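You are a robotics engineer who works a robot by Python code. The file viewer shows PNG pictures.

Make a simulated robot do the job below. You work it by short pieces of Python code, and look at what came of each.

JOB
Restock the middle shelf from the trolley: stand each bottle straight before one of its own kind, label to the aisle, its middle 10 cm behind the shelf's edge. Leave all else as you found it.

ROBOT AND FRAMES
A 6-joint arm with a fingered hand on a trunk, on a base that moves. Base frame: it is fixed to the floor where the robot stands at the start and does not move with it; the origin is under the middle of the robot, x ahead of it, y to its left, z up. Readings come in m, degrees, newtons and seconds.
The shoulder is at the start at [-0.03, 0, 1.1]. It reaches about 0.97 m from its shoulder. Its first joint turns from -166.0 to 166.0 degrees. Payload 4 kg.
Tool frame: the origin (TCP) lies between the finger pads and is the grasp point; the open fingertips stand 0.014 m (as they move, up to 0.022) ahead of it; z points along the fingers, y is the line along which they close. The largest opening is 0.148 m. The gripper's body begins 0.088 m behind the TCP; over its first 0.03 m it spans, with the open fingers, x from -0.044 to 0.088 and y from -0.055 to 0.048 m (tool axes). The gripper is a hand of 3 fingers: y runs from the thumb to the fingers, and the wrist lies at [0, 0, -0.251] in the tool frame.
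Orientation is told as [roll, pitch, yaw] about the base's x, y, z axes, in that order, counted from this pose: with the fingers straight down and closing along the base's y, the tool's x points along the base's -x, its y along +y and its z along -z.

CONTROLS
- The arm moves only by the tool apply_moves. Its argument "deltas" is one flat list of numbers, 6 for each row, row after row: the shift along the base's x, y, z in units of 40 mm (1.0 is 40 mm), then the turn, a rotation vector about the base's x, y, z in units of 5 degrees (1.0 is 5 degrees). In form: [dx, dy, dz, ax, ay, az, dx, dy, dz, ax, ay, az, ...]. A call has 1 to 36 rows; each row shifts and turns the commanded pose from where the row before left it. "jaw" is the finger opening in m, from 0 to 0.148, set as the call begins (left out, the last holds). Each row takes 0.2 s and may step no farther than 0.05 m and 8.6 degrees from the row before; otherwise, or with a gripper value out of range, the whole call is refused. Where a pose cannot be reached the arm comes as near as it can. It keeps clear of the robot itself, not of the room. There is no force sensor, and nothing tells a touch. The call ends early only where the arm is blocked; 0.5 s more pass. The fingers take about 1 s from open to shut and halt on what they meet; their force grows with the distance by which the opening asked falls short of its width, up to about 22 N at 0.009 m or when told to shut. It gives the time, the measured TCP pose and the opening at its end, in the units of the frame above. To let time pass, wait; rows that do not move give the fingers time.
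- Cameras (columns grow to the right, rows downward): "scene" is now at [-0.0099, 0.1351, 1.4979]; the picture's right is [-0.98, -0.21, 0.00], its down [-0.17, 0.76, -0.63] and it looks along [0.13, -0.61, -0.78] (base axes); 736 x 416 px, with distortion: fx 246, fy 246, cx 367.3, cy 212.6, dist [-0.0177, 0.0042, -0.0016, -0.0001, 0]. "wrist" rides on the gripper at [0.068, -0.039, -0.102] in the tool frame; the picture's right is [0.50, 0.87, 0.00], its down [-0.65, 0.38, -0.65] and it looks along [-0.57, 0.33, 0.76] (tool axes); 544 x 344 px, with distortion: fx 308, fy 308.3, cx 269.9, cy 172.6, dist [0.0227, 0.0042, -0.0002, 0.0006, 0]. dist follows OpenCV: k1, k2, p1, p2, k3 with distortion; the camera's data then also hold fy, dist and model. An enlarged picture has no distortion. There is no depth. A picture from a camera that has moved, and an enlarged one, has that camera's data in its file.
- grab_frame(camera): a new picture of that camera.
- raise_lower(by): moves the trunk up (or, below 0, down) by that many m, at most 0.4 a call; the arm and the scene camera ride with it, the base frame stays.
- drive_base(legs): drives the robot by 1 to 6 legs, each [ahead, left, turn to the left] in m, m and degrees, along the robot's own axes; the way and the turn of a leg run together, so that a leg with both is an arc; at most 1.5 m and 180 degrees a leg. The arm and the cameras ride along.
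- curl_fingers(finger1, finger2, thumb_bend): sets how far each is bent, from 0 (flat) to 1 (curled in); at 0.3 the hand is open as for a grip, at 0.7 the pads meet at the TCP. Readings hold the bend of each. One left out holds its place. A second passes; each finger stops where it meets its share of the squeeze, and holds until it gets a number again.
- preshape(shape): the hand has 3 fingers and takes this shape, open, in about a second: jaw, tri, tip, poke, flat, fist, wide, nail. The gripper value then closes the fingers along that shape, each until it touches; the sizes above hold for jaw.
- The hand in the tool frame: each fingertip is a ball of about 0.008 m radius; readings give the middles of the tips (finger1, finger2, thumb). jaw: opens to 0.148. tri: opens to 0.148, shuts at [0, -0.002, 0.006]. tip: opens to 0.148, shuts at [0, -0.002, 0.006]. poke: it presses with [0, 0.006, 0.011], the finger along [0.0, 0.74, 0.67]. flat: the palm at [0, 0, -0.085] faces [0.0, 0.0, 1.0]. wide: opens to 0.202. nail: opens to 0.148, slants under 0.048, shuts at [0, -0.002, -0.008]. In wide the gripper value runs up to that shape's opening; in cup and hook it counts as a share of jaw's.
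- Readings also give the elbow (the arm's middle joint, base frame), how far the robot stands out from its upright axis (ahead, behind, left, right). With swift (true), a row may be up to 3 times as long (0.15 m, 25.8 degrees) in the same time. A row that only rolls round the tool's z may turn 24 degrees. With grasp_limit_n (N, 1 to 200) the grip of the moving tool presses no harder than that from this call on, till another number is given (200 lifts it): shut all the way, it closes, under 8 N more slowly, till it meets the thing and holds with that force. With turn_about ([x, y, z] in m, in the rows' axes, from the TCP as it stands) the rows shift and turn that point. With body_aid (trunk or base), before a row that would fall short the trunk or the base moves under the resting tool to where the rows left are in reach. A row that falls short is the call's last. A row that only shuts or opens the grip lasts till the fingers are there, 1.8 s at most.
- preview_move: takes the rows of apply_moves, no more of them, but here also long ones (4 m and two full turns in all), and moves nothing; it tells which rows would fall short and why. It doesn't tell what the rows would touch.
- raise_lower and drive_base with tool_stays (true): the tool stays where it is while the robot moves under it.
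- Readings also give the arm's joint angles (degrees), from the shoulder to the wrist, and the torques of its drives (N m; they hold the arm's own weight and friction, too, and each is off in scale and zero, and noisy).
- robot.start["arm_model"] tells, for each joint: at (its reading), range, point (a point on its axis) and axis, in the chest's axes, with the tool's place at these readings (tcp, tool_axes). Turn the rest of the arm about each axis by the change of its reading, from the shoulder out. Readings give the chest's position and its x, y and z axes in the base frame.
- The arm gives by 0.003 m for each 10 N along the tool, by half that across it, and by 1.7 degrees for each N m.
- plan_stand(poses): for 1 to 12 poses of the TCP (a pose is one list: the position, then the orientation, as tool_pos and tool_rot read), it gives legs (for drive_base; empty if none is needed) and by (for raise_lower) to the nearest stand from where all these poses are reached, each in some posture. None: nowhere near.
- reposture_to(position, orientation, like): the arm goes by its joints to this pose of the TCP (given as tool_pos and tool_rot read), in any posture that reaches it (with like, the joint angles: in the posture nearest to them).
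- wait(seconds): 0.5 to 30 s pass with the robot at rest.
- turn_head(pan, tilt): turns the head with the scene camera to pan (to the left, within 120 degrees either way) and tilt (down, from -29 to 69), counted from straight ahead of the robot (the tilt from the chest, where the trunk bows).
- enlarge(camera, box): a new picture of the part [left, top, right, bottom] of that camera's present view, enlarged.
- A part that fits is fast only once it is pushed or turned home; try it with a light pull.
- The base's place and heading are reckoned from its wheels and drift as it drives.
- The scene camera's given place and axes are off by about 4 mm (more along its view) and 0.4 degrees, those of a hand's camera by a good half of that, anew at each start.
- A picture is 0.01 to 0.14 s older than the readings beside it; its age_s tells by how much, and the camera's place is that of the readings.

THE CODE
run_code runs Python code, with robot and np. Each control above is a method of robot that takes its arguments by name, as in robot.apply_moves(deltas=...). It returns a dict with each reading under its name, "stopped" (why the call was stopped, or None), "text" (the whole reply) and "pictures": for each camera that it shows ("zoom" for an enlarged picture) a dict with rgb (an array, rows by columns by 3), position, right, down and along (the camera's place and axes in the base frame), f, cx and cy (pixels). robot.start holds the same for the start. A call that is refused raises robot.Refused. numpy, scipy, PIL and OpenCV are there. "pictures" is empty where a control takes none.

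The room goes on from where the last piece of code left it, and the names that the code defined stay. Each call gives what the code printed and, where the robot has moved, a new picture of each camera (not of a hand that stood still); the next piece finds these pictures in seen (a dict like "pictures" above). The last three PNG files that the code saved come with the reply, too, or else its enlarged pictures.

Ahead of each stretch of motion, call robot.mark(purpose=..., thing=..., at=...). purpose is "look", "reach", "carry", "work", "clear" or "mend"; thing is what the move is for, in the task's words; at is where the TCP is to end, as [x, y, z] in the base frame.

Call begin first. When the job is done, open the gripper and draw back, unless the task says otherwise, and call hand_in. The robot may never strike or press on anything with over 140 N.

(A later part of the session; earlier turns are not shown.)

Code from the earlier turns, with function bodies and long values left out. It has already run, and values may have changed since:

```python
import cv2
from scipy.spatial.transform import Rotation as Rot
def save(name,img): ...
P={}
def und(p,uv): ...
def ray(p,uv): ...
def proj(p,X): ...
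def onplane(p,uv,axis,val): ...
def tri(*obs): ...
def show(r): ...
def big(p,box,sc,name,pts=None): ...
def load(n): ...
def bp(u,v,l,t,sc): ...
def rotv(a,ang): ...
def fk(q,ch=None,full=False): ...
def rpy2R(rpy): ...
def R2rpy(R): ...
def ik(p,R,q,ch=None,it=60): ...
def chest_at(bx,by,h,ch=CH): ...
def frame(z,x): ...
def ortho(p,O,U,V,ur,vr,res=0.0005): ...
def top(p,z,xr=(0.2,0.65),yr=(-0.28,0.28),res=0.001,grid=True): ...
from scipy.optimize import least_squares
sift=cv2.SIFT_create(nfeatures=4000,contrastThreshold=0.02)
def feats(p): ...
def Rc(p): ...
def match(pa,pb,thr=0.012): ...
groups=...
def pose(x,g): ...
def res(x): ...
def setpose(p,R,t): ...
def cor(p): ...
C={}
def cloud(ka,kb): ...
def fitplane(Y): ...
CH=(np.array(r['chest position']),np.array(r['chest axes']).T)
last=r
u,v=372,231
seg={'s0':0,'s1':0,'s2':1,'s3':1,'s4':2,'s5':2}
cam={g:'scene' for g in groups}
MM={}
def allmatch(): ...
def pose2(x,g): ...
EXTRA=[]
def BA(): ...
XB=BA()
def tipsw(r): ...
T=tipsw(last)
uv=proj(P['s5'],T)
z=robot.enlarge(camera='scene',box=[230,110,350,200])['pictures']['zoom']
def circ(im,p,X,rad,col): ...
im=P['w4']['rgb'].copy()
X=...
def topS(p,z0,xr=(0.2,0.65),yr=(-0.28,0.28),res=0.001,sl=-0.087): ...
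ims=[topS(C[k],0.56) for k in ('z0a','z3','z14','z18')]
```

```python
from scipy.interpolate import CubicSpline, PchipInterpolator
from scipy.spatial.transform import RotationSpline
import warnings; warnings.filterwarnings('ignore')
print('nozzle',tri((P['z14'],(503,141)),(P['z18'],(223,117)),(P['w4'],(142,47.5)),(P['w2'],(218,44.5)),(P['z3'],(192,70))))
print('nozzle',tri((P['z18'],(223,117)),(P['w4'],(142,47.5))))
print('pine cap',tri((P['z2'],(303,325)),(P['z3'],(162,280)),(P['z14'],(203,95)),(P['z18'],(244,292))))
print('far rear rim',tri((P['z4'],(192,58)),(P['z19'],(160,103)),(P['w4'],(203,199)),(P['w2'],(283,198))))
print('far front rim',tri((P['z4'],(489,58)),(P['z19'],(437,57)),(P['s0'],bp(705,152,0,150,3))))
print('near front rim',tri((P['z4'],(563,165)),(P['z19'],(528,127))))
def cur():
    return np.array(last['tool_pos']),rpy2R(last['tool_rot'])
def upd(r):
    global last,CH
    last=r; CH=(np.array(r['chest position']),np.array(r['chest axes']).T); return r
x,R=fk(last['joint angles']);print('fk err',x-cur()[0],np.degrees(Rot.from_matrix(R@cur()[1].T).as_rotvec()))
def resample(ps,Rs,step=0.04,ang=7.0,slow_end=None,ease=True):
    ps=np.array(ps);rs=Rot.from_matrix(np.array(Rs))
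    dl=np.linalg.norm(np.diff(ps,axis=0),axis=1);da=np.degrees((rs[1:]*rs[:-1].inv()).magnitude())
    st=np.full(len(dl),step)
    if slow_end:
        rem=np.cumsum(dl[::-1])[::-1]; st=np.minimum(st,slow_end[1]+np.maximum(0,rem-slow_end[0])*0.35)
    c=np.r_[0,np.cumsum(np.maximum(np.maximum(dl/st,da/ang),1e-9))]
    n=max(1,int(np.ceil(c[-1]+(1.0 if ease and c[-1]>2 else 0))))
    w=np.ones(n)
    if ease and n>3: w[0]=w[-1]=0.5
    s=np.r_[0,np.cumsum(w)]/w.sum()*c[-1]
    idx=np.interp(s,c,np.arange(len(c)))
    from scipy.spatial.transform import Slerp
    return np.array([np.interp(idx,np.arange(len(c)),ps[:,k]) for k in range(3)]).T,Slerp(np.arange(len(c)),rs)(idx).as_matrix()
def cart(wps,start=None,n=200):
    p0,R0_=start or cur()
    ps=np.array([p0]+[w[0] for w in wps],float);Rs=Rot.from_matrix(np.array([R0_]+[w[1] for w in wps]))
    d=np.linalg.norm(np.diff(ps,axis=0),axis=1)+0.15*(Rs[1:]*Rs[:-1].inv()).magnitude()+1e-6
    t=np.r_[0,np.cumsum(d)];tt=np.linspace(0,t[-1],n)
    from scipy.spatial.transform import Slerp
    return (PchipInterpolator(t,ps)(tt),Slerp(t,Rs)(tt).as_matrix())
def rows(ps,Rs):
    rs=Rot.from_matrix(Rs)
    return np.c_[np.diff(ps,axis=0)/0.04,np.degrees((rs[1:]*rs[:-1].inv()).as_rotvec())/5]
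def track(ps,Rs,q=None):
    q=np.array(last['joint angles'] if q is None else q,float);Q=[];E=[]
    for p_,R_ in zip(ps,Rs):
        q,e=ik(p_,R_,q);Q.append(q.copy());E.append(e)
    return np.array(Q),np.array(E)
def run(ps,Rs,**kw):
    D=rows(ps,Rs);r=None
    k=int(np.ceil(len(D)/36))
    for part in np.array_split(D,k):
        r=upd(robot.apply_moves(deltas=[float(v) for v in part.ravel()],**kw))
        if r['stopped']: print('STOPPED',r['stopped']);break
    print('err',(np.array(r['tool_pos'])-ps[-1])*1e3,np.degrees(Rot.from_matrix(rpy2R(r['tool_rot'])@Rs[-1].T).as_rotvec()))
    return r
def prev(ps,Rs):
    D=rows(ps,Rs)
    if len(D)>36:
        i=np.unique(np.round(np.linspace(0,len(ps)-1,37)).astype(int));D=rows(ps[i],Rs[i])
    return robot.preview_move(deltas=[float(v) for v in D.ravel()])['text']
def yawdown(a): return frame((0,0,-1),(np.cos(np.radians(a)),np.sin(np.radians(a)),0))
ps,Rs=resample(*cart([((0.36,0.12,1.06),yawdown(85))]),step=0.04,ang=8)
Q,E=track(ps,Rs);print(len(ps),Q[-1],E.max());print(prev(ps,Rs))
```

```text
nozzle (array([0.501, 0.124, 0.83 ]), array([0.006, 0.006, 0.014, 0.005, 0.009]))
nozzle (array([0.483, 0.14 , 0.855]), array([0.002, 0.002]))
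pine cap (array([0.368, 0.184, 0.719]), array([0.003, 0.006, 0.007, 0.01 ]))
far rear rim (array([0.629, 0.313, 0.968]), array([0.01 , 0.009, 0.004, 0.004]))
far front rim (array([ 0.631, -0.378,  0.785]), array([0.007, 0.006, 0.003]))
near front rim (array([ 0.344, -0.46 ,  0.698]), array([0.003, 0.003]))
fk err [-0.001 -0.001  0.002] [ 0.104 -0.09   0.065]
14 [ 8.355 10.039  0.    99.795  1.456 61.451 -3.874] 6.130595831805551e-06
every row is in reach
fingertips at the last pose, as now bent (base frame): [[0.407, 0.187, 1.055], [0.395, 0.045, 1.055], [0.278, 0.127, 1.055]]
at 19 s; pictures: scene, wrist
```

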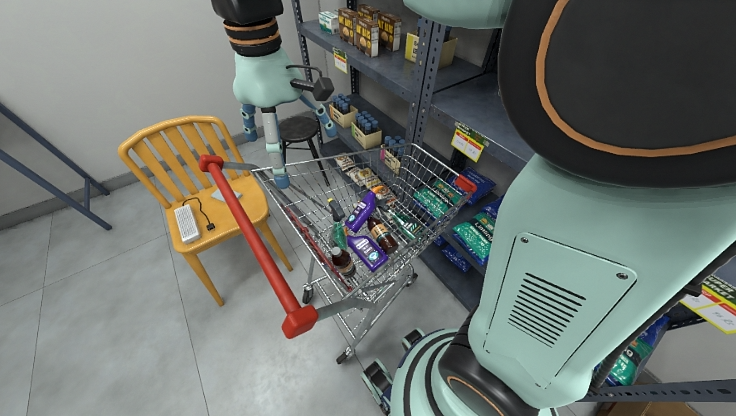

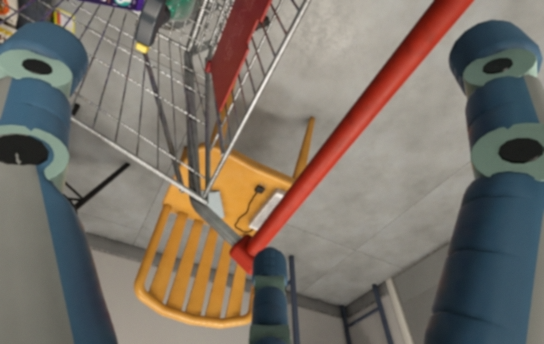

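```python
robot.mark(purpose='reach',thing='lying pine floor cleaner bottle',at=[0.38,-0.03,0.6])
ps,Rs=resample(*cart([((0.36,0.14,1.04),yawdown(85))]),step=0.04,ang=8.2)
r=run(ps,Rs);show(r)
P['w6']=robot.grab_frame(camera='wrist')['pictures']['wrist']
P['s6']=robot.grab_frame(camera='scene')['pictures']['scene']
P['w6z']=robot.enlarge(camera='wrist',box=[110,0,440,210])['pictures']['zoom']
```

```text
err [-0.4 -0.5  0.2] [ 0.398 -0.035 -0.1  ]
stopped None
clock 22.4
tool_pos [0.3596, 0.1395, 1.0402]
tool_rot [0.0, 0.4, -95.1]
finger_gap 0.1479
bend [0.3, 0.3, 0.3]
joint angles [6.0, 10.8, 0.0, 102.0, 1.4, 58.4, -1.5]
joint torques [0.87, -15.0, -1.02, -6.6, -0.1, -0.11, -0.01]
elbow [0.048, 0.1739, 1.4412]
robot x, y, heading [-0.0853, 0.1824, 0.2]
trunk travel left (down, up) [-0.251, 0.065]
chest position [-0.1436, 0.1833, 1.1048]
head pan, tilt [-34.9, 52.1]
at 22 s; pictures: scene, wrist, 046_zoom.png
```

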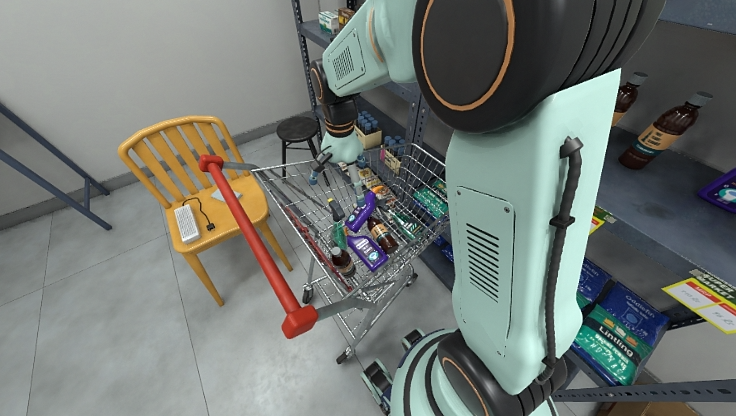

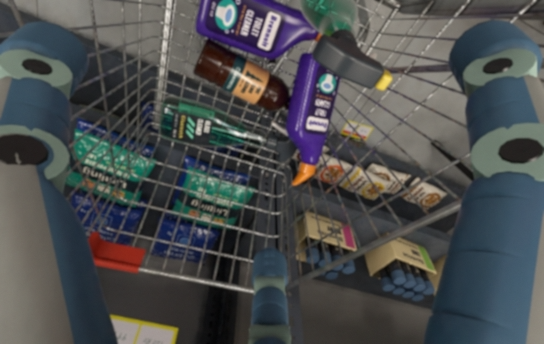

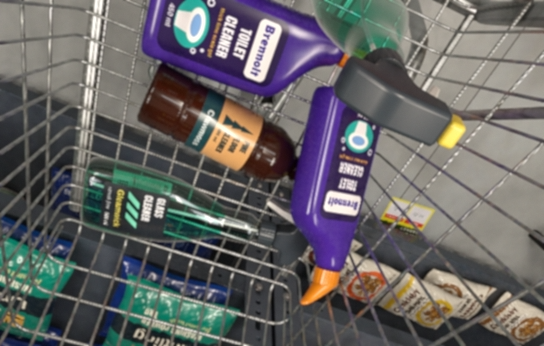

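```python
P['w6a']=robot.enlarge(camera='wrist',box=[185,0,355,108])['pictures']['zoom']
P['w6b']=robot.enlarge(camera='wrist',box=[145,85,335,205])['pictures']['zoom']
save('a.png',np.hstack([cv2.resize(P['w6a']['rgb'],None,fx=1.5,fy=1.5,interpolation=cv2.INTER_CUBIC),cv2.resize(P['w6b']['rgb'],None,fx=1.5,fy=1.5,interpolation=cv2.INTER_CUBIC)]))
W=P['w6z']
print('nozzle',tri((P['z21'],(55,101)),(P['w4'],(142,47.5)),(W,(452,131))),tri((P['w4'],(142,47.5)),(W,(452,131))))
print('A brenn',tri((P['z20'],(301,158)),(W,(262,51))))
print('A bowl',tri((P['z20'],(374,236)),(W,(197,22))))
print('B brenn',tri((P['z21'],(271,132)),(W,(343,203))))
print('B bowl',tri((P['z21'],(204,214)),(W,(359,129))))
print('B tip',tri((P['z21'],(405,10)),(W,(302,303))))
print('pine tree',tri((P['z21'],(361,316)),(W,(237,126))))
print('gleam',tri((P['z21'],(633,299)),(W,(119,206))))
print('far front rim',tri((P['z19'],(437,57)),(P['w6'],(285,293))))
print('near front bumper',tri((P['z19'],(517,115)),(P['w6'],(143,258))))
```

```text
nozzle (array([0.483, 0.141, 0.854]), array([0.003, 0.002, 0.001])) (array([0.489, 0.14 , 0.843]), array([0.001, 0.001]))
A brenn (array([0.388, 0.074, 0.627]), array([0.002, 0.002]))
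A bowl (array([0.322, 0.07 , 0.625]), array([0.004, 0.004]))
B brenn (array([ 0.527, -0.021,  0.671]), array([0.004, 0.004]))
B bowl (array([0.497, 0.055, 0.672]), array([0.007, 0.007]))
B tip (array([ 0.539, -0.14 ,  0.705]), array([0.003, 0.003]))
pine tree (array([0.393, 0.002, 0.643]), array([0.002, 0.002]))
gleam (array([ 0.308, -0.148,  0.637]), array([0.003, 0.003]))
far front rim (array([ 0.64 , -0.389,  0.775]), array([0.005, 0.005]))
near front bumper (array([ 0.324, -0.352,  0.806]), array([0.007, 0.007]))
at 22 s; pictures: a.png
```

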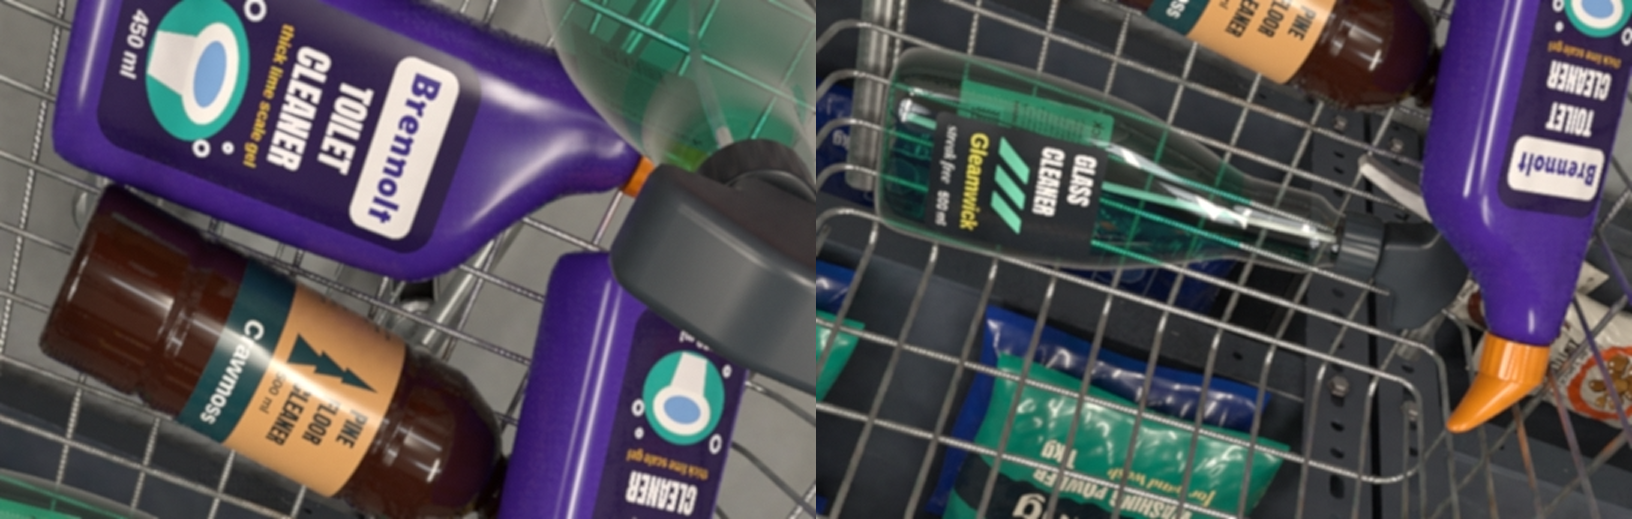

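```python
groups.update({'w0':['w0'],'w2':['w2'],'w4':['w4'],'w6':['w6','w6z','w6a','w6b']})
seg.update({'w0':0,'w2':1,'w4':2,'w6':2})
for g in ('w0','w2','w4','w6'): cam[g]='wrist'
groups['s5'].append('s6')
FE={}
def gfeats(g):
    if g in FE: return FE[g]
    D=[];N=[];S=[]
    for k in groups[g]:
        p=P[k];n,d=feats(p)
        keep=np.ones(len(n),bool)
        if cam[g]=='wrist':  # mask the fingers
            keep=(abs(n[:,0])<0.5)&~((abs(n[:,0])<0.1)&(n[:,1]>0.2))
        sg=max(0.6/p['f'],0.0006)
        D.append(d[keep]);N.append(n[keep]);S.append(np.full(keep.sum(),sg))
        if p['f']>450:
            for (O,U,V,ur,vr) in PLANES:
                if (np.array(O)+np.mean(ur)*np.array(U)+np.mean(vr)*np.array(V)-p['position'])@p['along']<0.1: continue
                im=ortho(p,O,U,V,ur,vr,0.0007)
                mask=cv2.erode((im.sum(2)>0).astype(np.uint8),np.ones((7,7)))
                if mask.sum()<500: continue
                kk,dd=sift.detectAndCompute(cv2.cvtColor(im,cv2.COLOR_RGB2GRAY),mask)
                if len(kk)<5: continue
                uv=np.array([x.pt for x in kk])-0.25
                X=np.array(O)+(ur[0]+uv[:,:1]*0.0007)*np.array(U)+(vr[1]-uv[:,1:]*0.0007)*np.array(V)
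                c=(X-p['position'])@np.stack([p['right'],p['down'],p['along']],1)
                D.append(dd);N.append(c[:,:2]/c[:,2:]);S.append(np.full(len(dd),max(sg,0.0008)))
    N=np.vstack(N);b=np.c_[N,np.ones(len(N))];b/=np.linalg.norm(b,axis=1)[:,None]
    # cluster duplicates
    from scipy.spatial import cKDTree
    S=np.concatenate(S);lab=-np.ones(len(b),int);tr=cKDTree(b)
    for i in np.argsort(S):
        if lab[i]<0:
            for j in tr.query_ball_point(b[i],0.001):
                if lab[j]<0: lab[j]=i
    FE[g]=(b,np.vstack(D),S,lab);return FE[g]
PLANES=[((0,0,0.62),(0,-1,0),(1,0,0),(-0.25,0.25),(0.24,0.65))]
GM={}
def gmatch(ga,gb):
    if (ga,gb) in GM: return GM[ga,gb]
    ba,da,_,la=gfeats(ga);bb,db,_,lb=gfeats(gb)
    t=P[gb]['position']-P[ga]['position'];out=set()
    if np.linalg.norm(t)>0.02:
        fl=cv2.FlannBasedMatcher(dict(algorithm=1,trees=4),dict(checks=64))
        A=ba@Rc(P[ga]).T;B=bb@Rc(P[gb]).T
        for ms in fl.knnMatch(da,db,k=5):
            m=ms[0];i,j=m.queryIdx,m.trainIdx
            o=[n for n in ms[1:] if np.linalg.norm(bb[n.trainIdx]-bb[j])>0.003]
            if o and m.distance>0.7*o[0].distance: continue
            if m.distance>220: continue
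            n=np.cross(t,A[i]);n/=np.linalg.norm(n)
            if abs(n@B[j])>0.035: continue
            out.add((la[i],lb[j]))
    out=np.array(sorted(out)).reshape(-1,2)
    if len(out)>=12:
        E,inl=cv2.findEssentialMat(ba[out[:,0],:2]/ba[out[:,0],2:],bb[out[:,1],:2]/bb[out[:,1],2:],np.eye(3),cv2.RANSAC,0.999,0.002)
        out=out[inl.ravel()>0]
    if len(out)<10: out=out[:0]
    GM[ga,gb]=out;return out
def tracks():
    gs=list(groups);par={}
    def f(a):
        while par.setdefault(a,a)!=a: a=par[a]
        return a
    for i,ga in enumerate(gs):
        for gb in gs[i+1:]:
            for a,b in gmatch(ga,gb): par[f((ga,a))]=f((gb,b))
    T={}
    for a in list(par): T.setdefault(f(a),[]).append(a)
    return [t for t in T.values() if len({g for g,_ in t})==len(t)]
import time;t0=time.time();TR=tracks();print(time.time()-t0,{k:len(v) for k,v in GM.items() if len(v)},np.bincount([len(t) for t in TR]))
```

```text
58.329216718673706 {('s0', 's1'): 628, ('s0', 's2'): 28, ('s0', 's3'): 282, ('s0', 's5'): 328, ('s0', 'w6'): 31, ('s1', 's2'): 409, ('s1', 's3'): 462, ('s1', 's4'): 20, ('s1', 's5'): 624, ('s1', 'w0'): 14, ('s1', 'w2'): 17, ('s1', 'w4'): 27, ('s1', 'w6'): 65, ('s2', 's3'): 44, ('s2', 's5'): 68, ('s2', 'w0'): 10, ('s2', 'w2'): 11, ('s2', 'w4'): 13, ('s3', 's4'): 117, ('s3', 's5'): 804, ('s3', 'w6'): 84, ('s4', 's5'): 15, ('s5', 'w0'): 11, ('s5', 'w2'): 12, ('s5', 'w4'): 13, ('s5', 'w6'): 189, ('w0', 'w4'): 20, ('w2', 'w4'): 19} [   0    0 1116  200  101   65    0    1]
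at 22 s; pictures: none, as the robot has not moved
```

```python
def BA(TR,x0=None,verbose=True):
    gs=list(groups)
    ti=np.array([i for i,t in enumerate(TR) for _ in t]);gi=np.array([gs.index(g) for t in TR for g,_ in t])
    b=np.array([FE[g][0][k] for t in TR for g,k in t]);sg=np.array([FE[g][2][k] for t in TR for g,k in t])
    sig=np.r_[[0.005]*3,0.003,0.003,0.006,[0.003]*3,0.002,0.002,0.003,[0.02,0.02,0.015]*2,([0.0012]*3+[0.0007]*3)*len(gs)]
    def geo(x,w):
        ps=[pose2(x,g) for g in gs];R=np.array([p[0] for p in ps]);t=np.array([p[1] for p in ps])
        d=np.einsum('nij,nj->ni',R[gi],b);o=t[gi]
        Mx=(np.eye(3)-d[:,:,None]*d[:,None,:])*w[:,None,None]
        A=np.zeros((len(TR),3,3));B=np.zeros((len(TR),3));np.add.at(A,ti,Mx);np.add.at(B,ti,np.einsum('nij,nj->ni',Mx,o))
        X=np.linalg.solve(A+1e-9*np.eye(3),B[...,None])[...,0]
        v=X[ti]-o;rng=np.linalg.norm(v,axis=1)
        return np.cross(d,v)/rng[:,None]/sg[:,None],X,rng,(v*d).sum(1)
    x=np.zeros(len(sig))
    if x0 is not None: x[:len(x0)]=x0
    w=np.ones(len(ti))
    for it,sc in enumerate([20,10,5,3,2,1.5,1,1,1,1,1,1]):
        e,X,rng,dep=geo(x,w);w=1/(sg*np.clip(rng,0.2,3))**2*1e-6
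        e,X,rng,dep=geo(x,w)
        en=np.linalg.norm(e,axis=1);en[dep<0.12]=1e3
        m=np.zeros(len(TR));np.maximum.at(m,ti,en);rw=0.5/np.sqrt(1+(m[ti]/sc)**2)**1.5
        F=lambda x:np.r_[(geo(x,w)[0]*rw[:,None]).ravel(),x/sig]
        f0=F(x);J=np.array([(F(x+np.eye(len(x))[k]*sig[k]*0.01)-f0)/0.01 for k in range(len(x))]).T
        x=x-np.linalg.solve(J.T@J,J.T@f0)*sig
    if verbose:
        print('res',np.median(en),'inl',(m<2).mean())
        print('scene',np.degrees(x[:3]),x[3:6]*1e3,'wrist',np.degrees(x[6:9]),x[9:12]*1e3,'odo',x[12:18]*[1e3,1e3,57.3,1e3,1e3,57.3])
        print((x[18:].reshape(-1,6)*([57.3]*3+[1e3]*3)).round(2))
        print('sd',(np.sqrt(np.diag(np.linalg.inv(J.T@J))))[:18])
    for g,ks in groups.items():
        R,t=pose2(x,g)
        for k in ks: C[k]=setpose(P[k],R,t)
    return x,X[m<2]
t0=time.time();XB,XP=BA(TR);print(time.time()-t0)
W=C['w6z']
print('nozzle',tri((C['z21'],(55,101)),(C['w4'],(142,47.5)),(W,(452,131)),(C['z3'],(192,70)),(C['w0'],(218,44))))
print('A brenn',tri((C['z20'],(301,158)),(W,(262,51)),(C['z3'],(289,258))))
print('A bowl',tri((C['z20'],(374,236)),(W,(197,22))))
print('B brenn',tri((C['z21'],(271,132)),(W,(343,203))))
print('B bowl',tri((C['z21'],(204,214)),(W,(359,129))))
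print('B tip',tri((C['z21'],(405,10)),(W,(302,303))))
print('pine tree',tri((C['z21'],(361,316)),(W,(237,126))))
print('gleam',tri((C['z21'],(633,299)),(W,(119,206))))
print('far front rim',tri((C['z19'],(437,57)),(C['w6'],(285,293))))
print('pine cap',tri((C['z2'],(303,325)),(C['z3'],(162,280)),(C['z14'],(203,95)),(C['z18'],(244,292))))
```

```text
res 0.4536696491840093 inl 0.8280512474713418
scene [ 0.15   0.2   -0.053] [-3.146  0.922  0.296] wrist [-0.264  0.016 -0.134] [-0.331  3.281  1.995] odo [-6.58  30.713 -1.738 -8.1   18.193 -1.372]
[[ 0.02 -0.15  0.02  0.32  0.38  0.72]
 [ 0.05  0.03 -0.04 -0.3  -0.33 -0.08]
 [-0.02  0.03 -0.03  0.17  0.25  0.04]
 [ 0.14 -0.02  0.01  0.1   0.34 -0.82]
 [-0.01 -0.03 -0.02  0.06  0.04  0.07]
 [-0.09  0.18  0.05 -0.37 -0.28 -0.08]
 [-0.01  0.02  0.01 -0.03 -0.01 -0.04]
 [ 0.    0.   -0.    0.02  0.05 -0.01]
 [ 0.01 -0.02 -0.01  0.04 -0.03  0.06]
 [-0.04 -0.    0.02  0.11 -0.33  0.17]]
sd [0.127 0.189 0.328 0.282 0.432 0.393 0.733 0.804 0.679 0.819 0.802 0.768 0.062 0.071 0.115 0.069 0.058 0.108]
6.8320701122283936
nozzle (array([0.497, 0.134, 0.835]), array([0.004, 0.008, 0.003, 0.004, 0.004]))
A brenn (array([0.392, 0.066, 0.616]), array([0., 0., 0.]))
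A bowl (array([0.325, 0.062, 0.615]), array([0.002, 0.002]))
B brenn (array([ 0.536, -0.032,  0.658]), array([0.002, 0.002]))
B bowl (array([0.506, 0.045, 0.656]), array([0.006, 0.006]))
B tip (array([ 0.542, -0.147,  0.703]), array([0., 0.]))
pine tree (array([ 0.397, -0.007,  0.633]), array([0., 0.]))
gleam (array([ 0.31 , -0.157,  0.632]), array([0., 0.]))
far front rim (array([ 0.638, -0.389,  0.781]), array([0.008, 0.008]))
pine cap (array([0.343, 0.201, 0.768]), array([0.001, 0.001, 0.002, 0.002]))
at 22 s; pictures: none, as the robot has not moved
```

```python
def corr(p,kind):
    o=0 if kind=='scene' else 6
    R=Rc(p);return setpose(p,R@Rot.from_rotvec(XB[o:o+3]).as_matrix(),np.array(p['position'])+R@XB[o+3:o+6])
X=XP
for nm,m in {'A':(abs(X[:,0]-0.355)<0.055)&(abs(X[:,1]-0.062)<0.03)&(X[:,2]>0.6)&(X[:,2]<0.63),'B':(X[:,0]>0.49)&(X[:,0]<0.58)&(X[:,1]>-0.05)&(X[:,1]<0.06)&(X[:,2]>0.61)&(X[:,2]<0.7),'pine':(abs(X[:,0]-0.4)<0.04)&(abs(X[:,1]+0.025)<0.025)&(X[:,2]>0.61)&(X[:,2]<0.66),'glass':(abs(X[:,0]-0.33)<0.05)&(abs(X[:,1]+0.155)<0.035)&(X[:,2]>0.615)&(X[:,2]<0.66)}.items():
    if m.sum()>4: print(nm,fitplane(X[m]))
m=(X[:,2]>0.53)&(X[:,2]<0.6)&(abs(X[:,0]-0.4)<0.16)&(abs(X[:,1])<0.22);print('floor',fitplane(X[m]))
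ims=[topS(C[k],0.6,xr=(0.22,0.62),yr=(-0.24,0.24),res=0.0007) for k in ('z0a','z3','z18','w6z')]
save('a.png',np.vstack([np.hstack(ims[:2]),np.hstack(ims[2:])]))
```

```text
A (array([0.363, 0.06 , 0.614]), array([0.008, 0.091, 0.996]), np.float64(0.0007172893068136714), 175)
B (array([0.525, 0.004, 0.647]), array([0.455, 0.492, 0.742]), np.float64(0.0008132851281409798), 104)
pine (array([ 0.387, -0.017,  0.635]), array([0.134, 0.194, 0.972]), np.float64(0.0025327823573304525), 72)
glass (array([ 0.329, -0.146,  0.638]), array([-0.006,  0.061,  0.998]), np.float64(0.0005500903931539331), 71)
floor (array([0.433, 0.066, 0.564]), array([-0.018,  0.11 ,  0.994]), np.float64(0.008118259199272226), 124)
at 22 s; pictures: a.png
```

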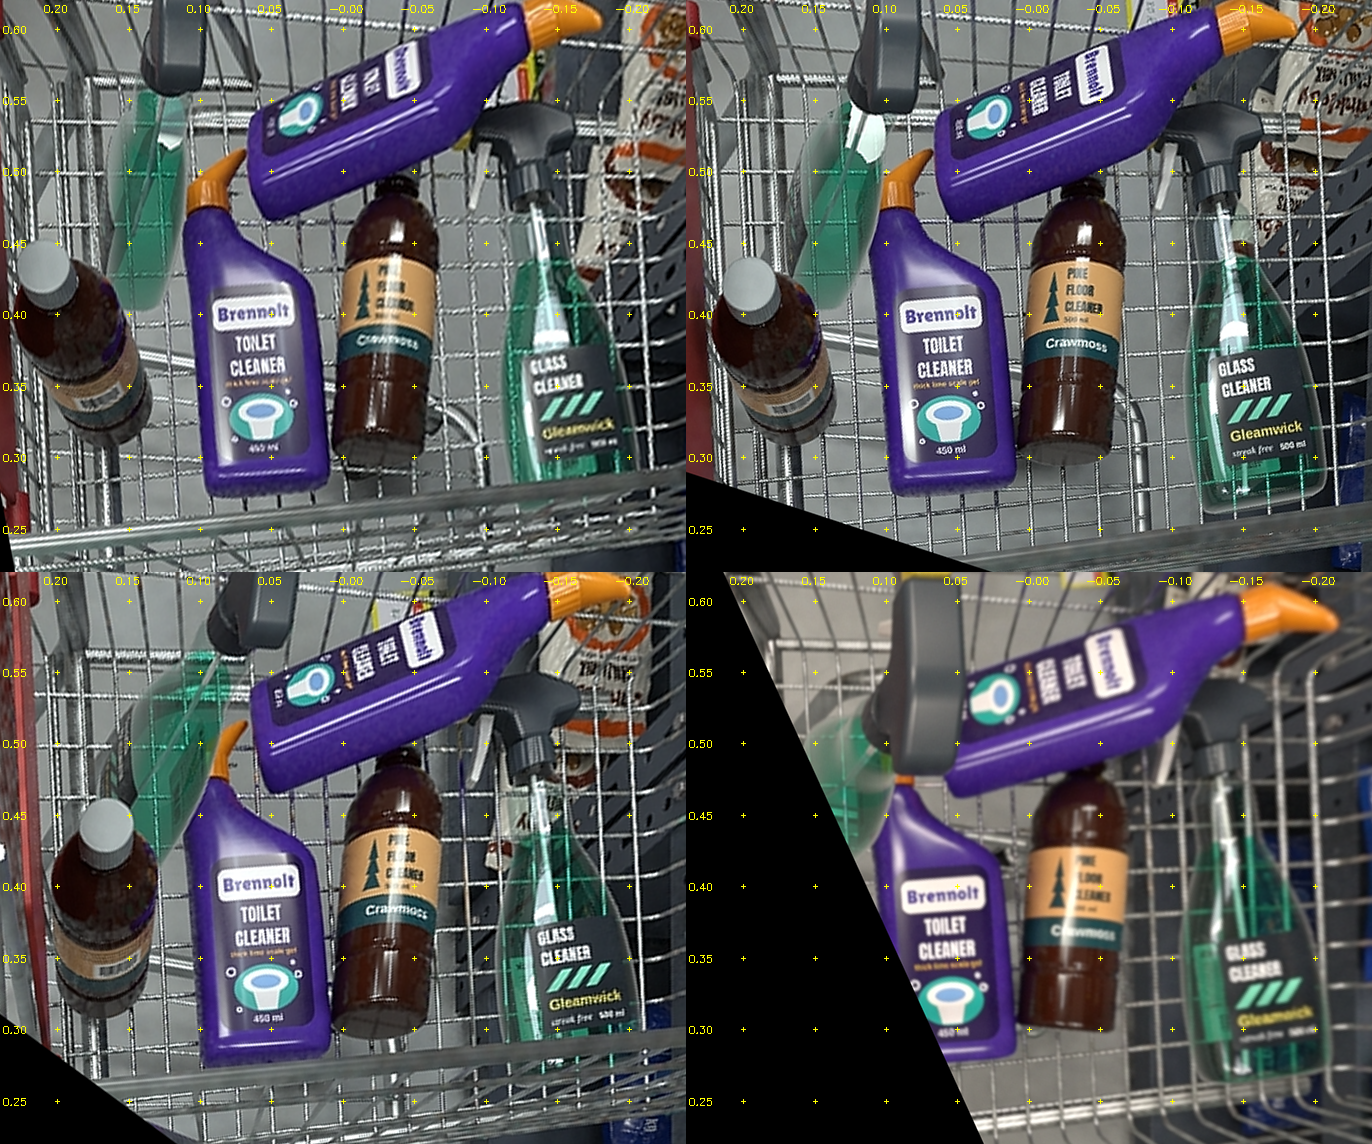

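```python
def unit(v): v=np.array(v,float);return v/np.linalg.norm(v)
def bframe(a,n):
    # columns: right (seen from the label side), label normal, up
    a=unit(a);n=unit(np.array(n,float)-a*(np.array(n,float)@a));return np.stack([np.cross(n,a),n,a],1)
def grasp(base,Rb,h,pitch=0,az=0,off=0,depth=0,up=True):
    # tool comes from the label side turned by az about the bottle's axis, leaning to its top by pitch
    a=Rb[:,2];n=Rot.from_rotvec(a*np.radians(az)).apply(Rb[:,1])
    z=-(n*np.cos(np.radians(pitch))+a*np.sin(np.radians(pitch)))
    R=frame(z,a if up else -a)
    return np.array(base)+a*h+R[:,1]*off-n*depth,R
sl=np.radians
pine1=(np.array([0.303,-0.026,0.603]),bframe((np.cos(sl(-6)),np.sin(sl(-6)),0.009),(0,np.sin(sl(14)),np.cos(sl(14)))))
for az in (-6,6): print(az,grasp(*pine1,0.077,7,az,0.0175)[1][:,2])
G=grasp(*pine1,0.077,7,6,0.0175,-0.001)
print(G)
hov=(G[0]-G[1][:,2]*0.095,G[1])
mid=(np.array([0.375,0.01,0.89]),yawdown(25))
ps,Rs=resample(*cart([mid,hov]),step=0.04,ang=8.2)
Q,E=track(ps,Rs);print(len(ps),E.max())
for q,p_ in zip(Q,ps):
    pts=fk(q,full=True)[2];print(q.round(0),p_,pts[3],pts[5])
print(prev(ps,Rs))
```

```text
-6 [-0.148 -0.325 -0.934]
6 [-0.127 -0.124 -0.984]
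(array([ 0.378, -0.051,  0.607]), array([[ 0.986, -0.105, -0.127],
       [-0.121, -0.985, -0.124],
       [-0.112,  0.138, -0.984]]))
15 7.381192313545538e-06
[  6.  11.   0. 102.   2.  58.  -2.] [0.36 0.14 1.04] [0.047 0.172 1.44 ] [0.359 0.138 1.291]
[  7.  12.   0. 102.   2.  57.   1.] [0.36  0.129 1.033] [0.051 0.169 1.438] [0.36  0.127 1.284]
[ 10.  13.   0. 102.   2.  56.   6.] [0.362 0.108 1.018] [0.06  0.163 1.433] [0.362 0.107 1.269]
[ 12.  15.   0. 103.   3.  54.  11.] [0.364 0.089 1.002] [0.071 0.155 1.427] [0.364 0.088 1.252]
[ 14.  18.   0. 102.   3.  51.  16.] [0.366 0.071 0.983] [0.082 0.147 1.419] [0.366 0.07  1.234]
[ 16.  20.   0. 102.   3.  49.  22.] [0.368 0.054 0.963] [0.094 0.139 1.411] [0.368 0.053 1.214]
[ 17.  23.   0. 102.   4.  47.  28.] [0.37  0.039 0.942] [0.107 0.13  1.4  ] [0.37  0.038 1.193]
[ 19.  26.   0. 101.   4.  45.  34.] [0.372 0.025 0.92 ] [0.119 0.12  1.389] [0.372 0.025 1.17 ]
[ 20.  29.   0. 100.   4.  43.  40.] [0.374 0.013 0.896] [0.132 0.111 1.376] [0.374 0.013 1.147]
[20. 33.  0. 99.  2. 40. 49.] [ 0.377 -0.     0.864] [0.15  0.103 1.356] [0.381 0.006 1.115]
[20. 38.  0. 97. -1. 38. 58.] [ 0.38  -0.013  0.829] [0.169 0.094 1.331] [0.39  0.001 1.079]
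[20. 43.  0. 94. -4. 37. 66.] [ 0.383 -0.023  0.793] [0.188 0.087 1.304] [ 0.399 -0.003  1.042]
[20. 49.  0. 90. -7. 36. 75.] [ 0.386 -0.031  0.756] [0.204 0.081 1.273] [ 0.408 -0.006  1.005]
[19. 54.  0. 86. -9. 36. 82.] [ 0.388 -0.037  0.719] [0.219 0.076 1.24 ] [ 0.417 -0.008  0.967]
[ 19.  57.   0.  83. -11.  36.  86.] [ 0.39  -0.039  0.701] [0.225 0.074 1.222] [ 0.422 -0.008  0.947]
every row is in reach
fingertips at the last pose, as now bent (base frame): [[0.455, -0.089, 0.693], [0.315, -0.072, 0.71], [0.398, 0.041, 0.684]]
at 22 s; pictures: scene, wrist
```

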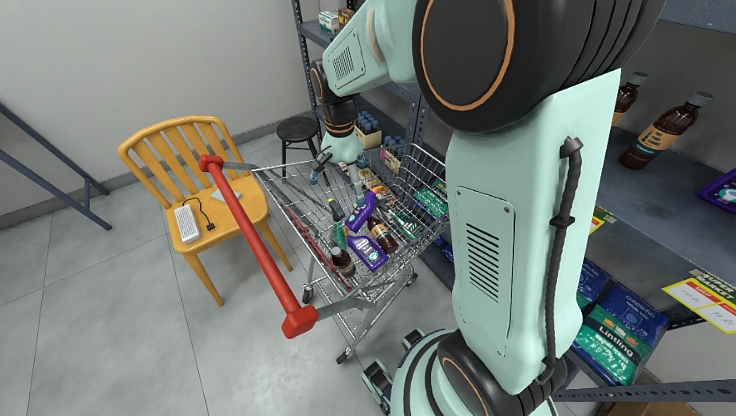

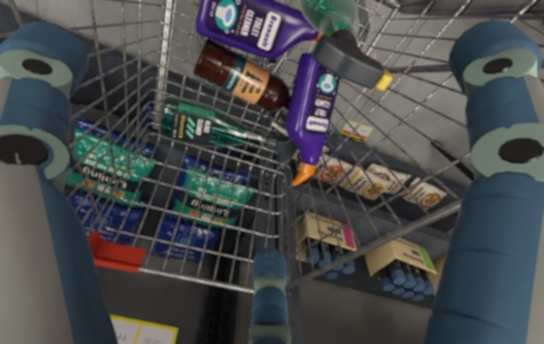

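```python
r=run(ps,Rs,jaw=0.106);show(r);print(r['fingertips'])
def snap(name,kind):
    P[name]=robot.grab_frame(camera=kind)['pictures'][kind];C[name]=corr(P[name],kind);return C[name]
def zoom(name,kind,box):
    P[name]=robot.enlarge(camera=kind,box=[int(v) for v in box])['pictures']['zoom'];C[name]=corr(P[name],kind);return C[name]
def zoomat(name,X,hw,kind='scene',ref=None):
    p=ref or corr(robot.grab_frame(camera=kind)['pictures'][kind],kind)
    u,v=proj(p,X)[0];H,W=p['rgb'].shape[:2];hh=hw*H/W
    u=np.clip(u,hw,W-hw);v=np.clip(v,hh,H-hh)
    return zoom(name,kind,[u-hw,v-hh,u+hw,v+hh])
snap('w7','wrist');snap('s7','scene')
zoom('w7z','wrist',[100,0,444,217]);zoomat('s7z',[0.39,-0.03,0.68],80)
```

```text
err [-0.384  1.141 -0.588] [-0.09   0.296 -0.017]
stopped None
clock 25.6
tool_pos [0.3894, -0.0382, 0.7]
tool_rot [8.1, -6.7, 173.0]
finger_gap 0.1047
bend [0.41, 0.41, 0.42]
joint angles [19.1, 56.9, 0.0, 83.3, -10.8, 36.9, 86.5]
joint torques [1.74, -22.95, -0.84, -3.58, -0.16, -0.02, -0.04]
elbow [0.2259, 0.0738, 1.2211]
robot x, y, heading [-0.0853, 0.1824, 0.2]
trunk travel left (down, up) [-0.251, 0.065]
chest position [-0.1437, 0.1835, 1.1049]
head pan, tilt [-34.9, 52.1]
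[[0.0527, 0.0307, 0.0061], [-0.0537, 0.0302, 0.0066], [0.0002, -0.0603, 0.0056]]
at 26 s; pictures: scene, wrist, 055_zoom.png, 057_zoom.png
```

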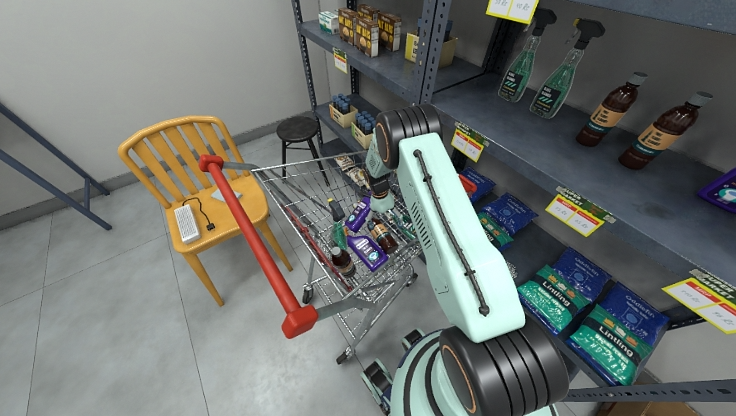

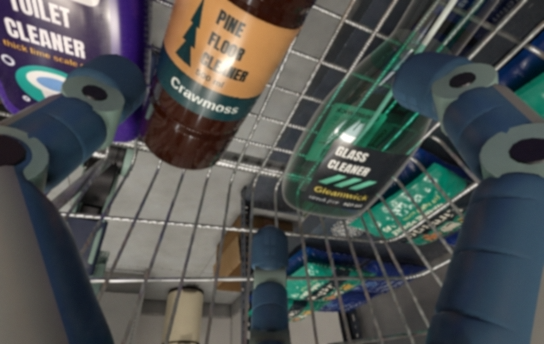

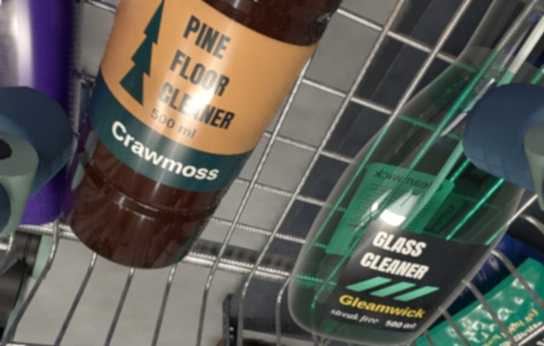

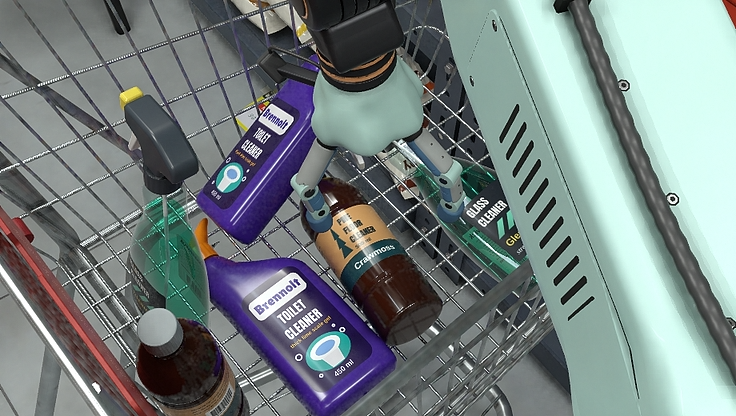

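```python
def totool(p,r):
    R=rpy2R(r['tool_rot']);t=np.array(r['tool_pos']);return setpose(p,R.T@Rc(p),R.T@(p['position']-t))
wt=totool(C['w7'],last)
print('thumb DIP',onplane(wt,(96,93),0,0.0105),'PIP',onplane(wt,(7,150),0,0.011))
w0t=totool(corr(P['w6'],'wrist'),{'tool_pos':[0.3596,0.1395,1.0402],'tool_rot':[0,0.4,-95.1]})
print('open DIP',onplane(w0t,(37,66),0,0.0105),'PIP',onplane(w0t,(22,150),0,0.011))
im=ortho(wt,(0.004,0,0),(0,1,0),(0,0,1),(-0.11,-0.02),(-0.09,0.03),0.0002).copy()
for y in np.arange(-0.11,-0.02,0.01):
    for z in np.arange(-0.09,0.03,0.01): cv2.drawMarker(im,(int((y+0.11)/0.0002),int((0.03-z)/0.0002)),(255,255,0),cv2.MARKER_CROSS,5,1)
cv2.circle(im,(int((-0.0603+0.11)/0.0002),int((0.03-0.0056)/0.0002)),40,(255,0,0),1)
save('a.png',im)
PINE=[(0.0,0.028),(0.006,0.032),(0.133,0.032),(0.15,0.027),(0.165,0.018),(0.175,0.013),(0.186,0.015),(0.205,0.015)]
def drawrev(im,p,base,Rb,prof,col=(0,255,0)):
    a=Rb[:,2];L=[];Rr=[]
    for h,rad in prof:
        c=np.array(base)+a*h;v=p['position']-c;v=v-a*(v@a);d=np.linalg.norm(v);v/=d;s=np.cross(a,v);ca=rad/d
        L.append(c+rad*(ca*v+np.sqrt(1-ca*ca)*s));Rr.append(c+rad*(ca*v-np.sqrt(1-ca*ca)*s))
    for Y in (L,Rr): poly(im,p,Y,col)
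    for h,rad in (prof[1],prof[-1]):
        th=np.linspace(0,2*np.pi,40);poly(im,p,np.array(base)+a*h+rad*(np.outer(np.cos(th),Rb[:,0])+np.outer(np.sin(th),Rb[:,1])),col)
    poly(im,p,[np.array(base)+a*h+Rb[:,1]*prof[1][1] for h in (0.02,0.13)],(255,0,0))
def poly(im,p,Y,col):
    Y=np.array(Y);Y=Y[(Y-p['position'])@p['along']>0.02]
    if len(Y)>1: cv2.polylines(im,[(np.clip(proj(p,Y),-3000,3000)*16).astype(np.int32)],False,col,1,cv2.LINE_AA,4)
def up(p,s=2):
    q=dict(p);q['rgb']=cv2.resize(p['rgb'],None,fx=s,fy=s,interpolation=cv2.INTER_CUBIC)
    q['f']=p['f']*s;q['fy']=p.get('fy',p['f'])*s;q['cx']=(p['cx']+0.5)*s-0.5;q['cy']=(p['cy']+0.5)*s-0.5;return q
def sheet(name,views,fn,s=1.5):
    out=[]
    for p in views:
        q=up(p,s*(1 if p['rgb'].shape[1]<600 else 544/736));im=q['rgb'];fn(im,q);out.append(im)
    H=max(i.shape[0] for i in out);Wd=max(i.shape[1] for i in out)
    out=[np.pad(i,((0,H-i.shape[0]),(0,Wd-i.shape[1]),(0,0))) for i in out]
    if len(out)%2 and len(out)>1: out.append(out[0]*0)
    save(name,out[0] if len(out)==1 else np.vstack([np.hstack(out[i:i+2]) for i in range(0,len(out),2)]))
T=tipsw(last)
sheet('b.png',[C['w7z'],C['s7z'],C['w6a'],C['z21']],lambda im,q:(drawrev(im,q,*pine1,PINE),circ(im,q,T,0.008,(255,255,0)) if q['f']>700 and q['position'][2]>1.4 else 0))
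zoom('s7a','scene',[470,0,640,130]);zoom('s7b','scene',[560,60,736,190]);zoom('s7c','scene',[400,60,640,250]);zoom('s7d','scene',[540,170,736,340])
```

```text
thumb DIP [ 0.011 -0.058 -0.033] PIP [ 0.011 -0.062 -0.06 ]
open DIP [ 0.011 -0.072 -0.029] PIP [ 0.011 -0.06  -0.056]
at 26 s; pictures: a.png, b.png
```

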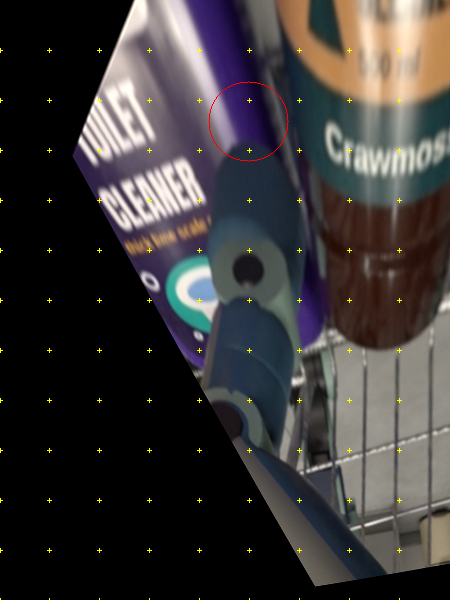

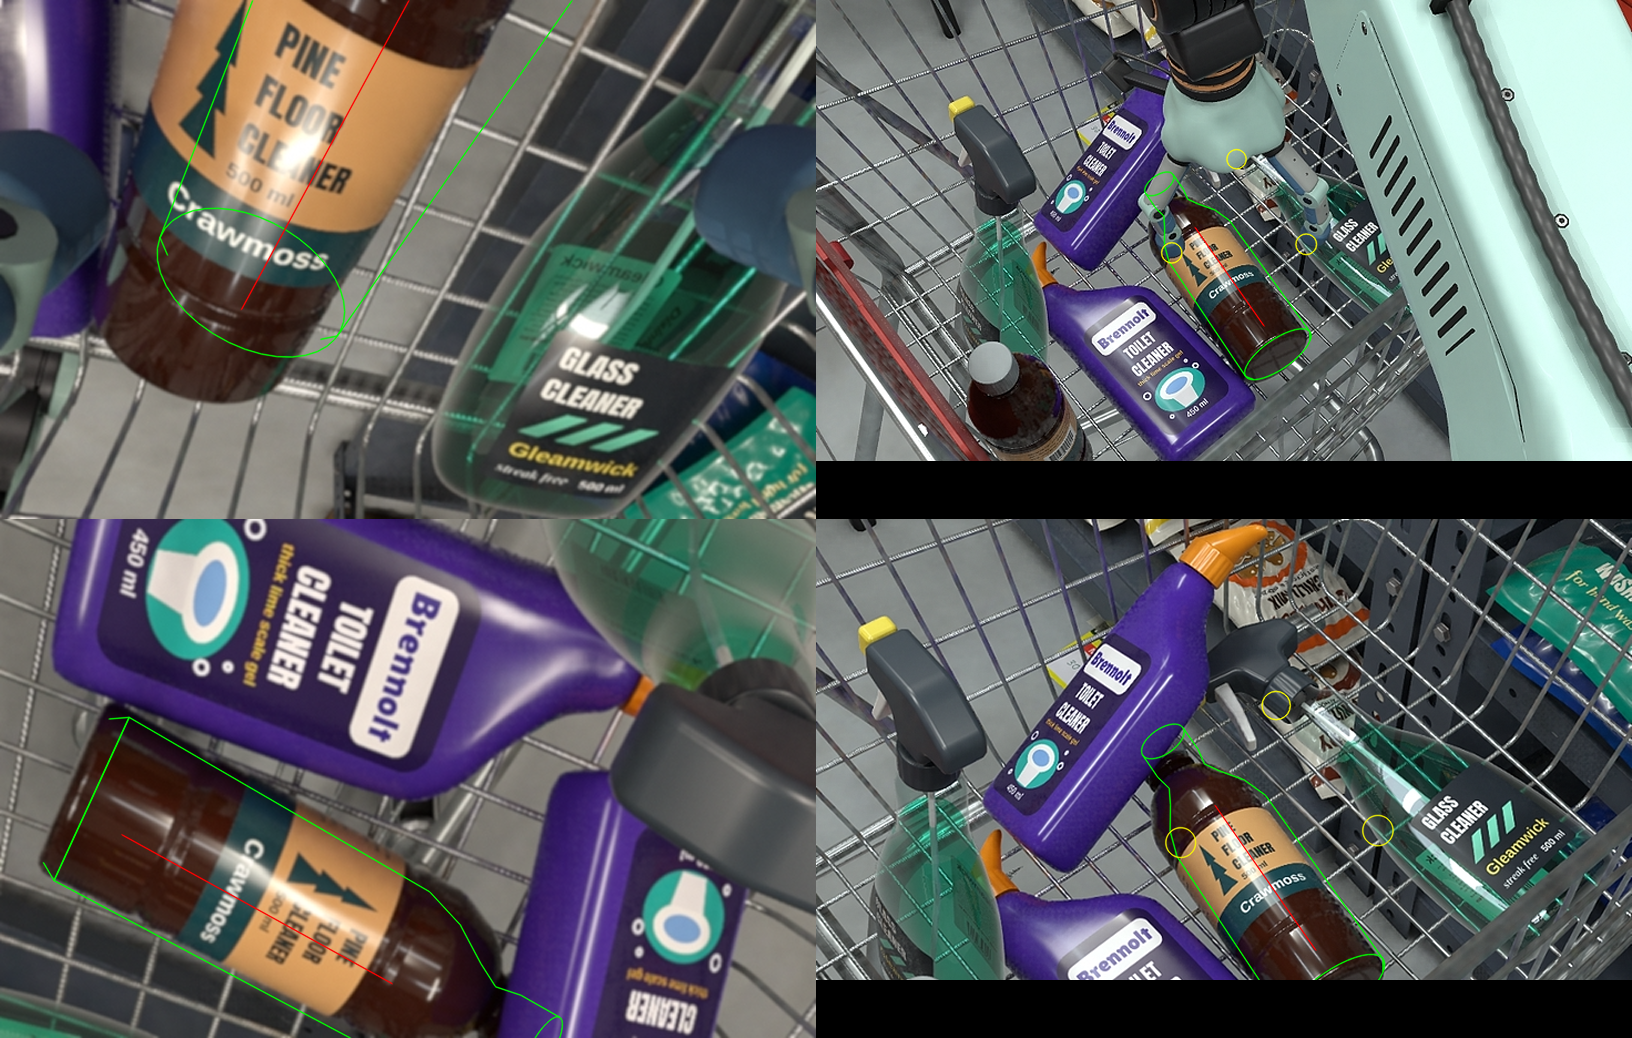

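```python
zoom('w7a','wrist',[0,0,240,152]);zoom('w7b','wrist',[250,60,470,220]);zoomat('s7y',[0.39,-0.03,0.68],48)
groups['w7']=['w7','w7z','w7a','w7b'];seg['w7']=2;cam['w7']='wrist'
groups['s7']=['s7','s7z','s7a','s7b','s7c','s7d','s7y'];seg['s7']=2;cam['s7']='scene'
t0=time.time();TR=tracks();print(time.time()-t0,{k:len(v) for k,v in GM.items() if len(v) and ('w7' in k or 's7' in k)})
XB,XP=BA(TR)
print(P['s5']['position'],P['s7']['position'],P['s5']['along'],P['s7']['along'])
a=cv2.cvtColor(P['s5']['rgb'],cv2.COLOR_RGB2GRAY).astype(np.float32);b=cv2.cvtColor(P['s7']['rgb'],cv2.COLOR_RGB2GRAY).astype(np.float32)
print(cv2.phaseCorrelate(a[110:310,100:240],b[110:310,100:240],cv2.createHanningWindow((140,200),cv2.CV_32F)))
```

```text
30.33797526359558 {('s0', 's7'): 222, ('s1', 's7'): 477, ('s2', 's7'): 66, ('s3', 's7'): 611, ('s4', 's7'): 11, ('s5', 'w7'): 63, ('w6', 'w7'): 86, ('w6', 's7'): 125, ('w7', 's7'): 26}
res 0.5197105463162471 inl 0.824188790560472
scene [ 0.249  0.133 -0.222] [-4.459  5.109  0.842] wrist [-0.115  0.007 -0.157] [ 1.415  2.23  -2.83 ] odo [-3.307 33.794 -1.755 -4.213 22.525 -1.431]
[[ 0.03 -0.12  0.02 -0.01  0.48  0.66]
 [ 0.05  0.07 -0.03  0.04 -0.43 -0.81]
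 [-0.03  0.05 -0.05  0.03  0.02  0.1 ]
 [ 0.16 -0.03  0.02 -0.02  0.15 -0.79]
 [ 0.   -0.04 -0.01  0.07  0.05  0.1 ]
 [-0.03  0.05  0.05  0.25  0.15 -0.18]
 [-0.01  0.02  0.01 -0.03 -0.01 -0.05]
 [-0.    0.   -0.01  0.01  0.01 -0.01]
 [ 0.01 -0.02 -0.01  0.03 -0.01  0.05]
 [-0.02  0.04  0.02 -0.4  -0.32 -0.09]
 [-0.03  0.    0.01  0.34 -0.58  0.43]
 [-0.03  0.03  0.04 -0.31  0.48  0.58]]
sd [0.187 0.137 0.286 0.267 0.519 0.405 0.729 0.746 0.657 0.562 0.767 0.569 0.048 0.057 0.102 0.059 0.07  0.092]
[-0.047  0.35   1.497] [-0.047  0.35   1.497] [ 0.504 -0.351 -0.789] [ 0.504 -0.351 -0.789]
((0.0005213021651258032, 0.03367412652218604), 0.9790653325451745)
at 26 s; pictures: 063_zoom.png, 064_zoom.png, 066_zoom.png
```

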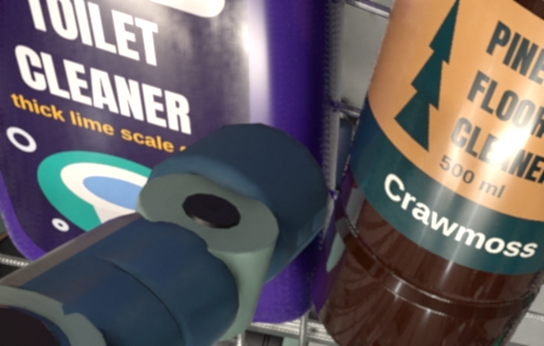

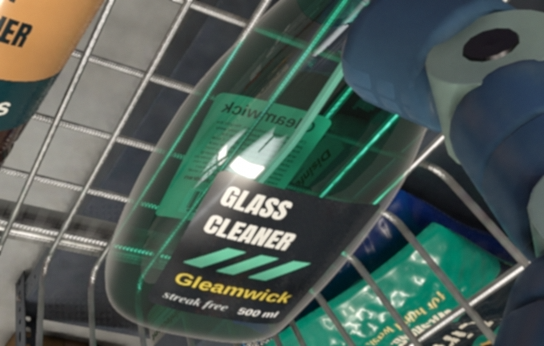

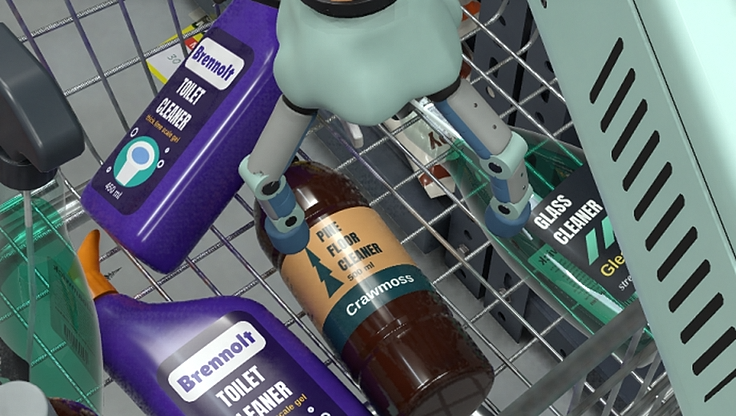

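```python
def planes():
    X=XP
    for nm,m in {'A':(abs(X[:,0]-0.35)<0.055)&(abs(X[:,1]-0.068)<0.03)&(X[:,2]>0.6)&(X[:,2]<0.65),'B':(X[:,0]>0.48)&(X[:,0]<0.58)&(X[:,1]>-0.05)&(X[:,1]<0.06)&(X[:,2]>0.61)&(X[:,2]<0.71),'pine':(abs(X[:,0]-0.39)<0.04)&(abs(X[:,1]+0.02)<0.025)&(X[:,2]>0.61)&(X[:,2]<0.67),'glass':(abs(X[:,0]-0.32)<0.05)&(abs(X[:,1]+0.15)<0.035)&(X[:,2]>0.625)&(X[:,2]<0.68)}.items():
        if m.sum()>4: print(nm,fitplane(X[m]))
    m=(X[:,2]>0.55)&(X[:,2]<0.61)&(abs(X[:,0]-0.4)<0.16)&(abs(X[:,1])<0.22);print('floor',fitplane(X[m]))
planes()
def fitcyl(obs,x0):
    # obs: (picture, uv) on the outline; x: y,z at x=0.38, dy/dx, dz/dx, radius
    def f(x):
        c=np.array([0.38,x[0],x[1]]);a=unit([1,x[2],x[3]]);o=[]
        for p,uv in obs:
            O,d=ray(p,uv);n=unit(np.cross(a,d));o.append((abs((O-c)@n)-x[4])*1e3)
        return np.r_[o,x[3]/0.01]
    s=least_squares(f,x0);return s.x,s.fun
obs=[(C['w7z'],(119,2)),(C['w7z'],(99,74)),(C['w7z'],(87,118)),(C['w7z'],(315,47)),(C['w7z'],(250,156)),(C['w7z'],(224,199)),
     (C['w6a'],(197,187)),(C['w6a'],(269,226)),(C['w6a'],(118,285)),(C['w6a'],(221,331)),(C['w6a'],(28,228)),(C['w6a'],(85,127)),
     (C['s7y'],(281,270)),(C['s7y'],(322,333)),(C['s7y'],(375,210)),(C['s7y'],(433,287)),(C['s7y'],(488,362))]
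print(fitcyl(obs,[-0.03,0.61,-0.1,0,0.032]))
ims=[topS(C[k],0.615,xr=(0.22,0.62),yr=(-0.24,0.24),res=0.0007) for k in ('w7','z3','s7z','w6z')]
save('a.png',np.vstack([np.hstack(ims[:2]),np.hstack(ims[2:])]))
T=tipsw(last)
sheet('b.png',[C['s7y'],C['w7']],lambda im,q:circ(im,q,T,0.008,(255,255,0)))
```

```text
A (array([0.359, 0.068, 0.625]), array([-0.001,  0.094,  0.996]), np.float64(0.0008470235374205148), 187)
B (array([0.52 , 0.012, 0.66 ]), array([0.45 , 0.494, 0.744]), np.float64(0.000917059272665513), 120)
pine (array([ 0.384, -0.008,  0.646]), array([0.092, 0.232, 0.968]), np.float64(0.0023220789884490028), 83)
glass (array([ 0.327, -0.138,  0.648]), array([-0.01 ,  0.068,  0.998]), np.float64(0.0009890758061796355), 100)
floor (array([0.42 , 0.042, 0.579]), array([-0.037,  0.107,  0.994]), np.float64(0.00721837042431952), 144)
(array([-0.019,  0.619, -0.088,  0.002,  0.032]), array([ 0.608,  0.081, -0.383, -0.43 ,  0.547,  0.918,  0.513,  1.16 ,  2.334, -0.967, -2.903, -0.723, -1.185, -0.058,  0.084,  0.382,  0.022,  0.197]))
at 26 s; pictures: a.png, b.png
```

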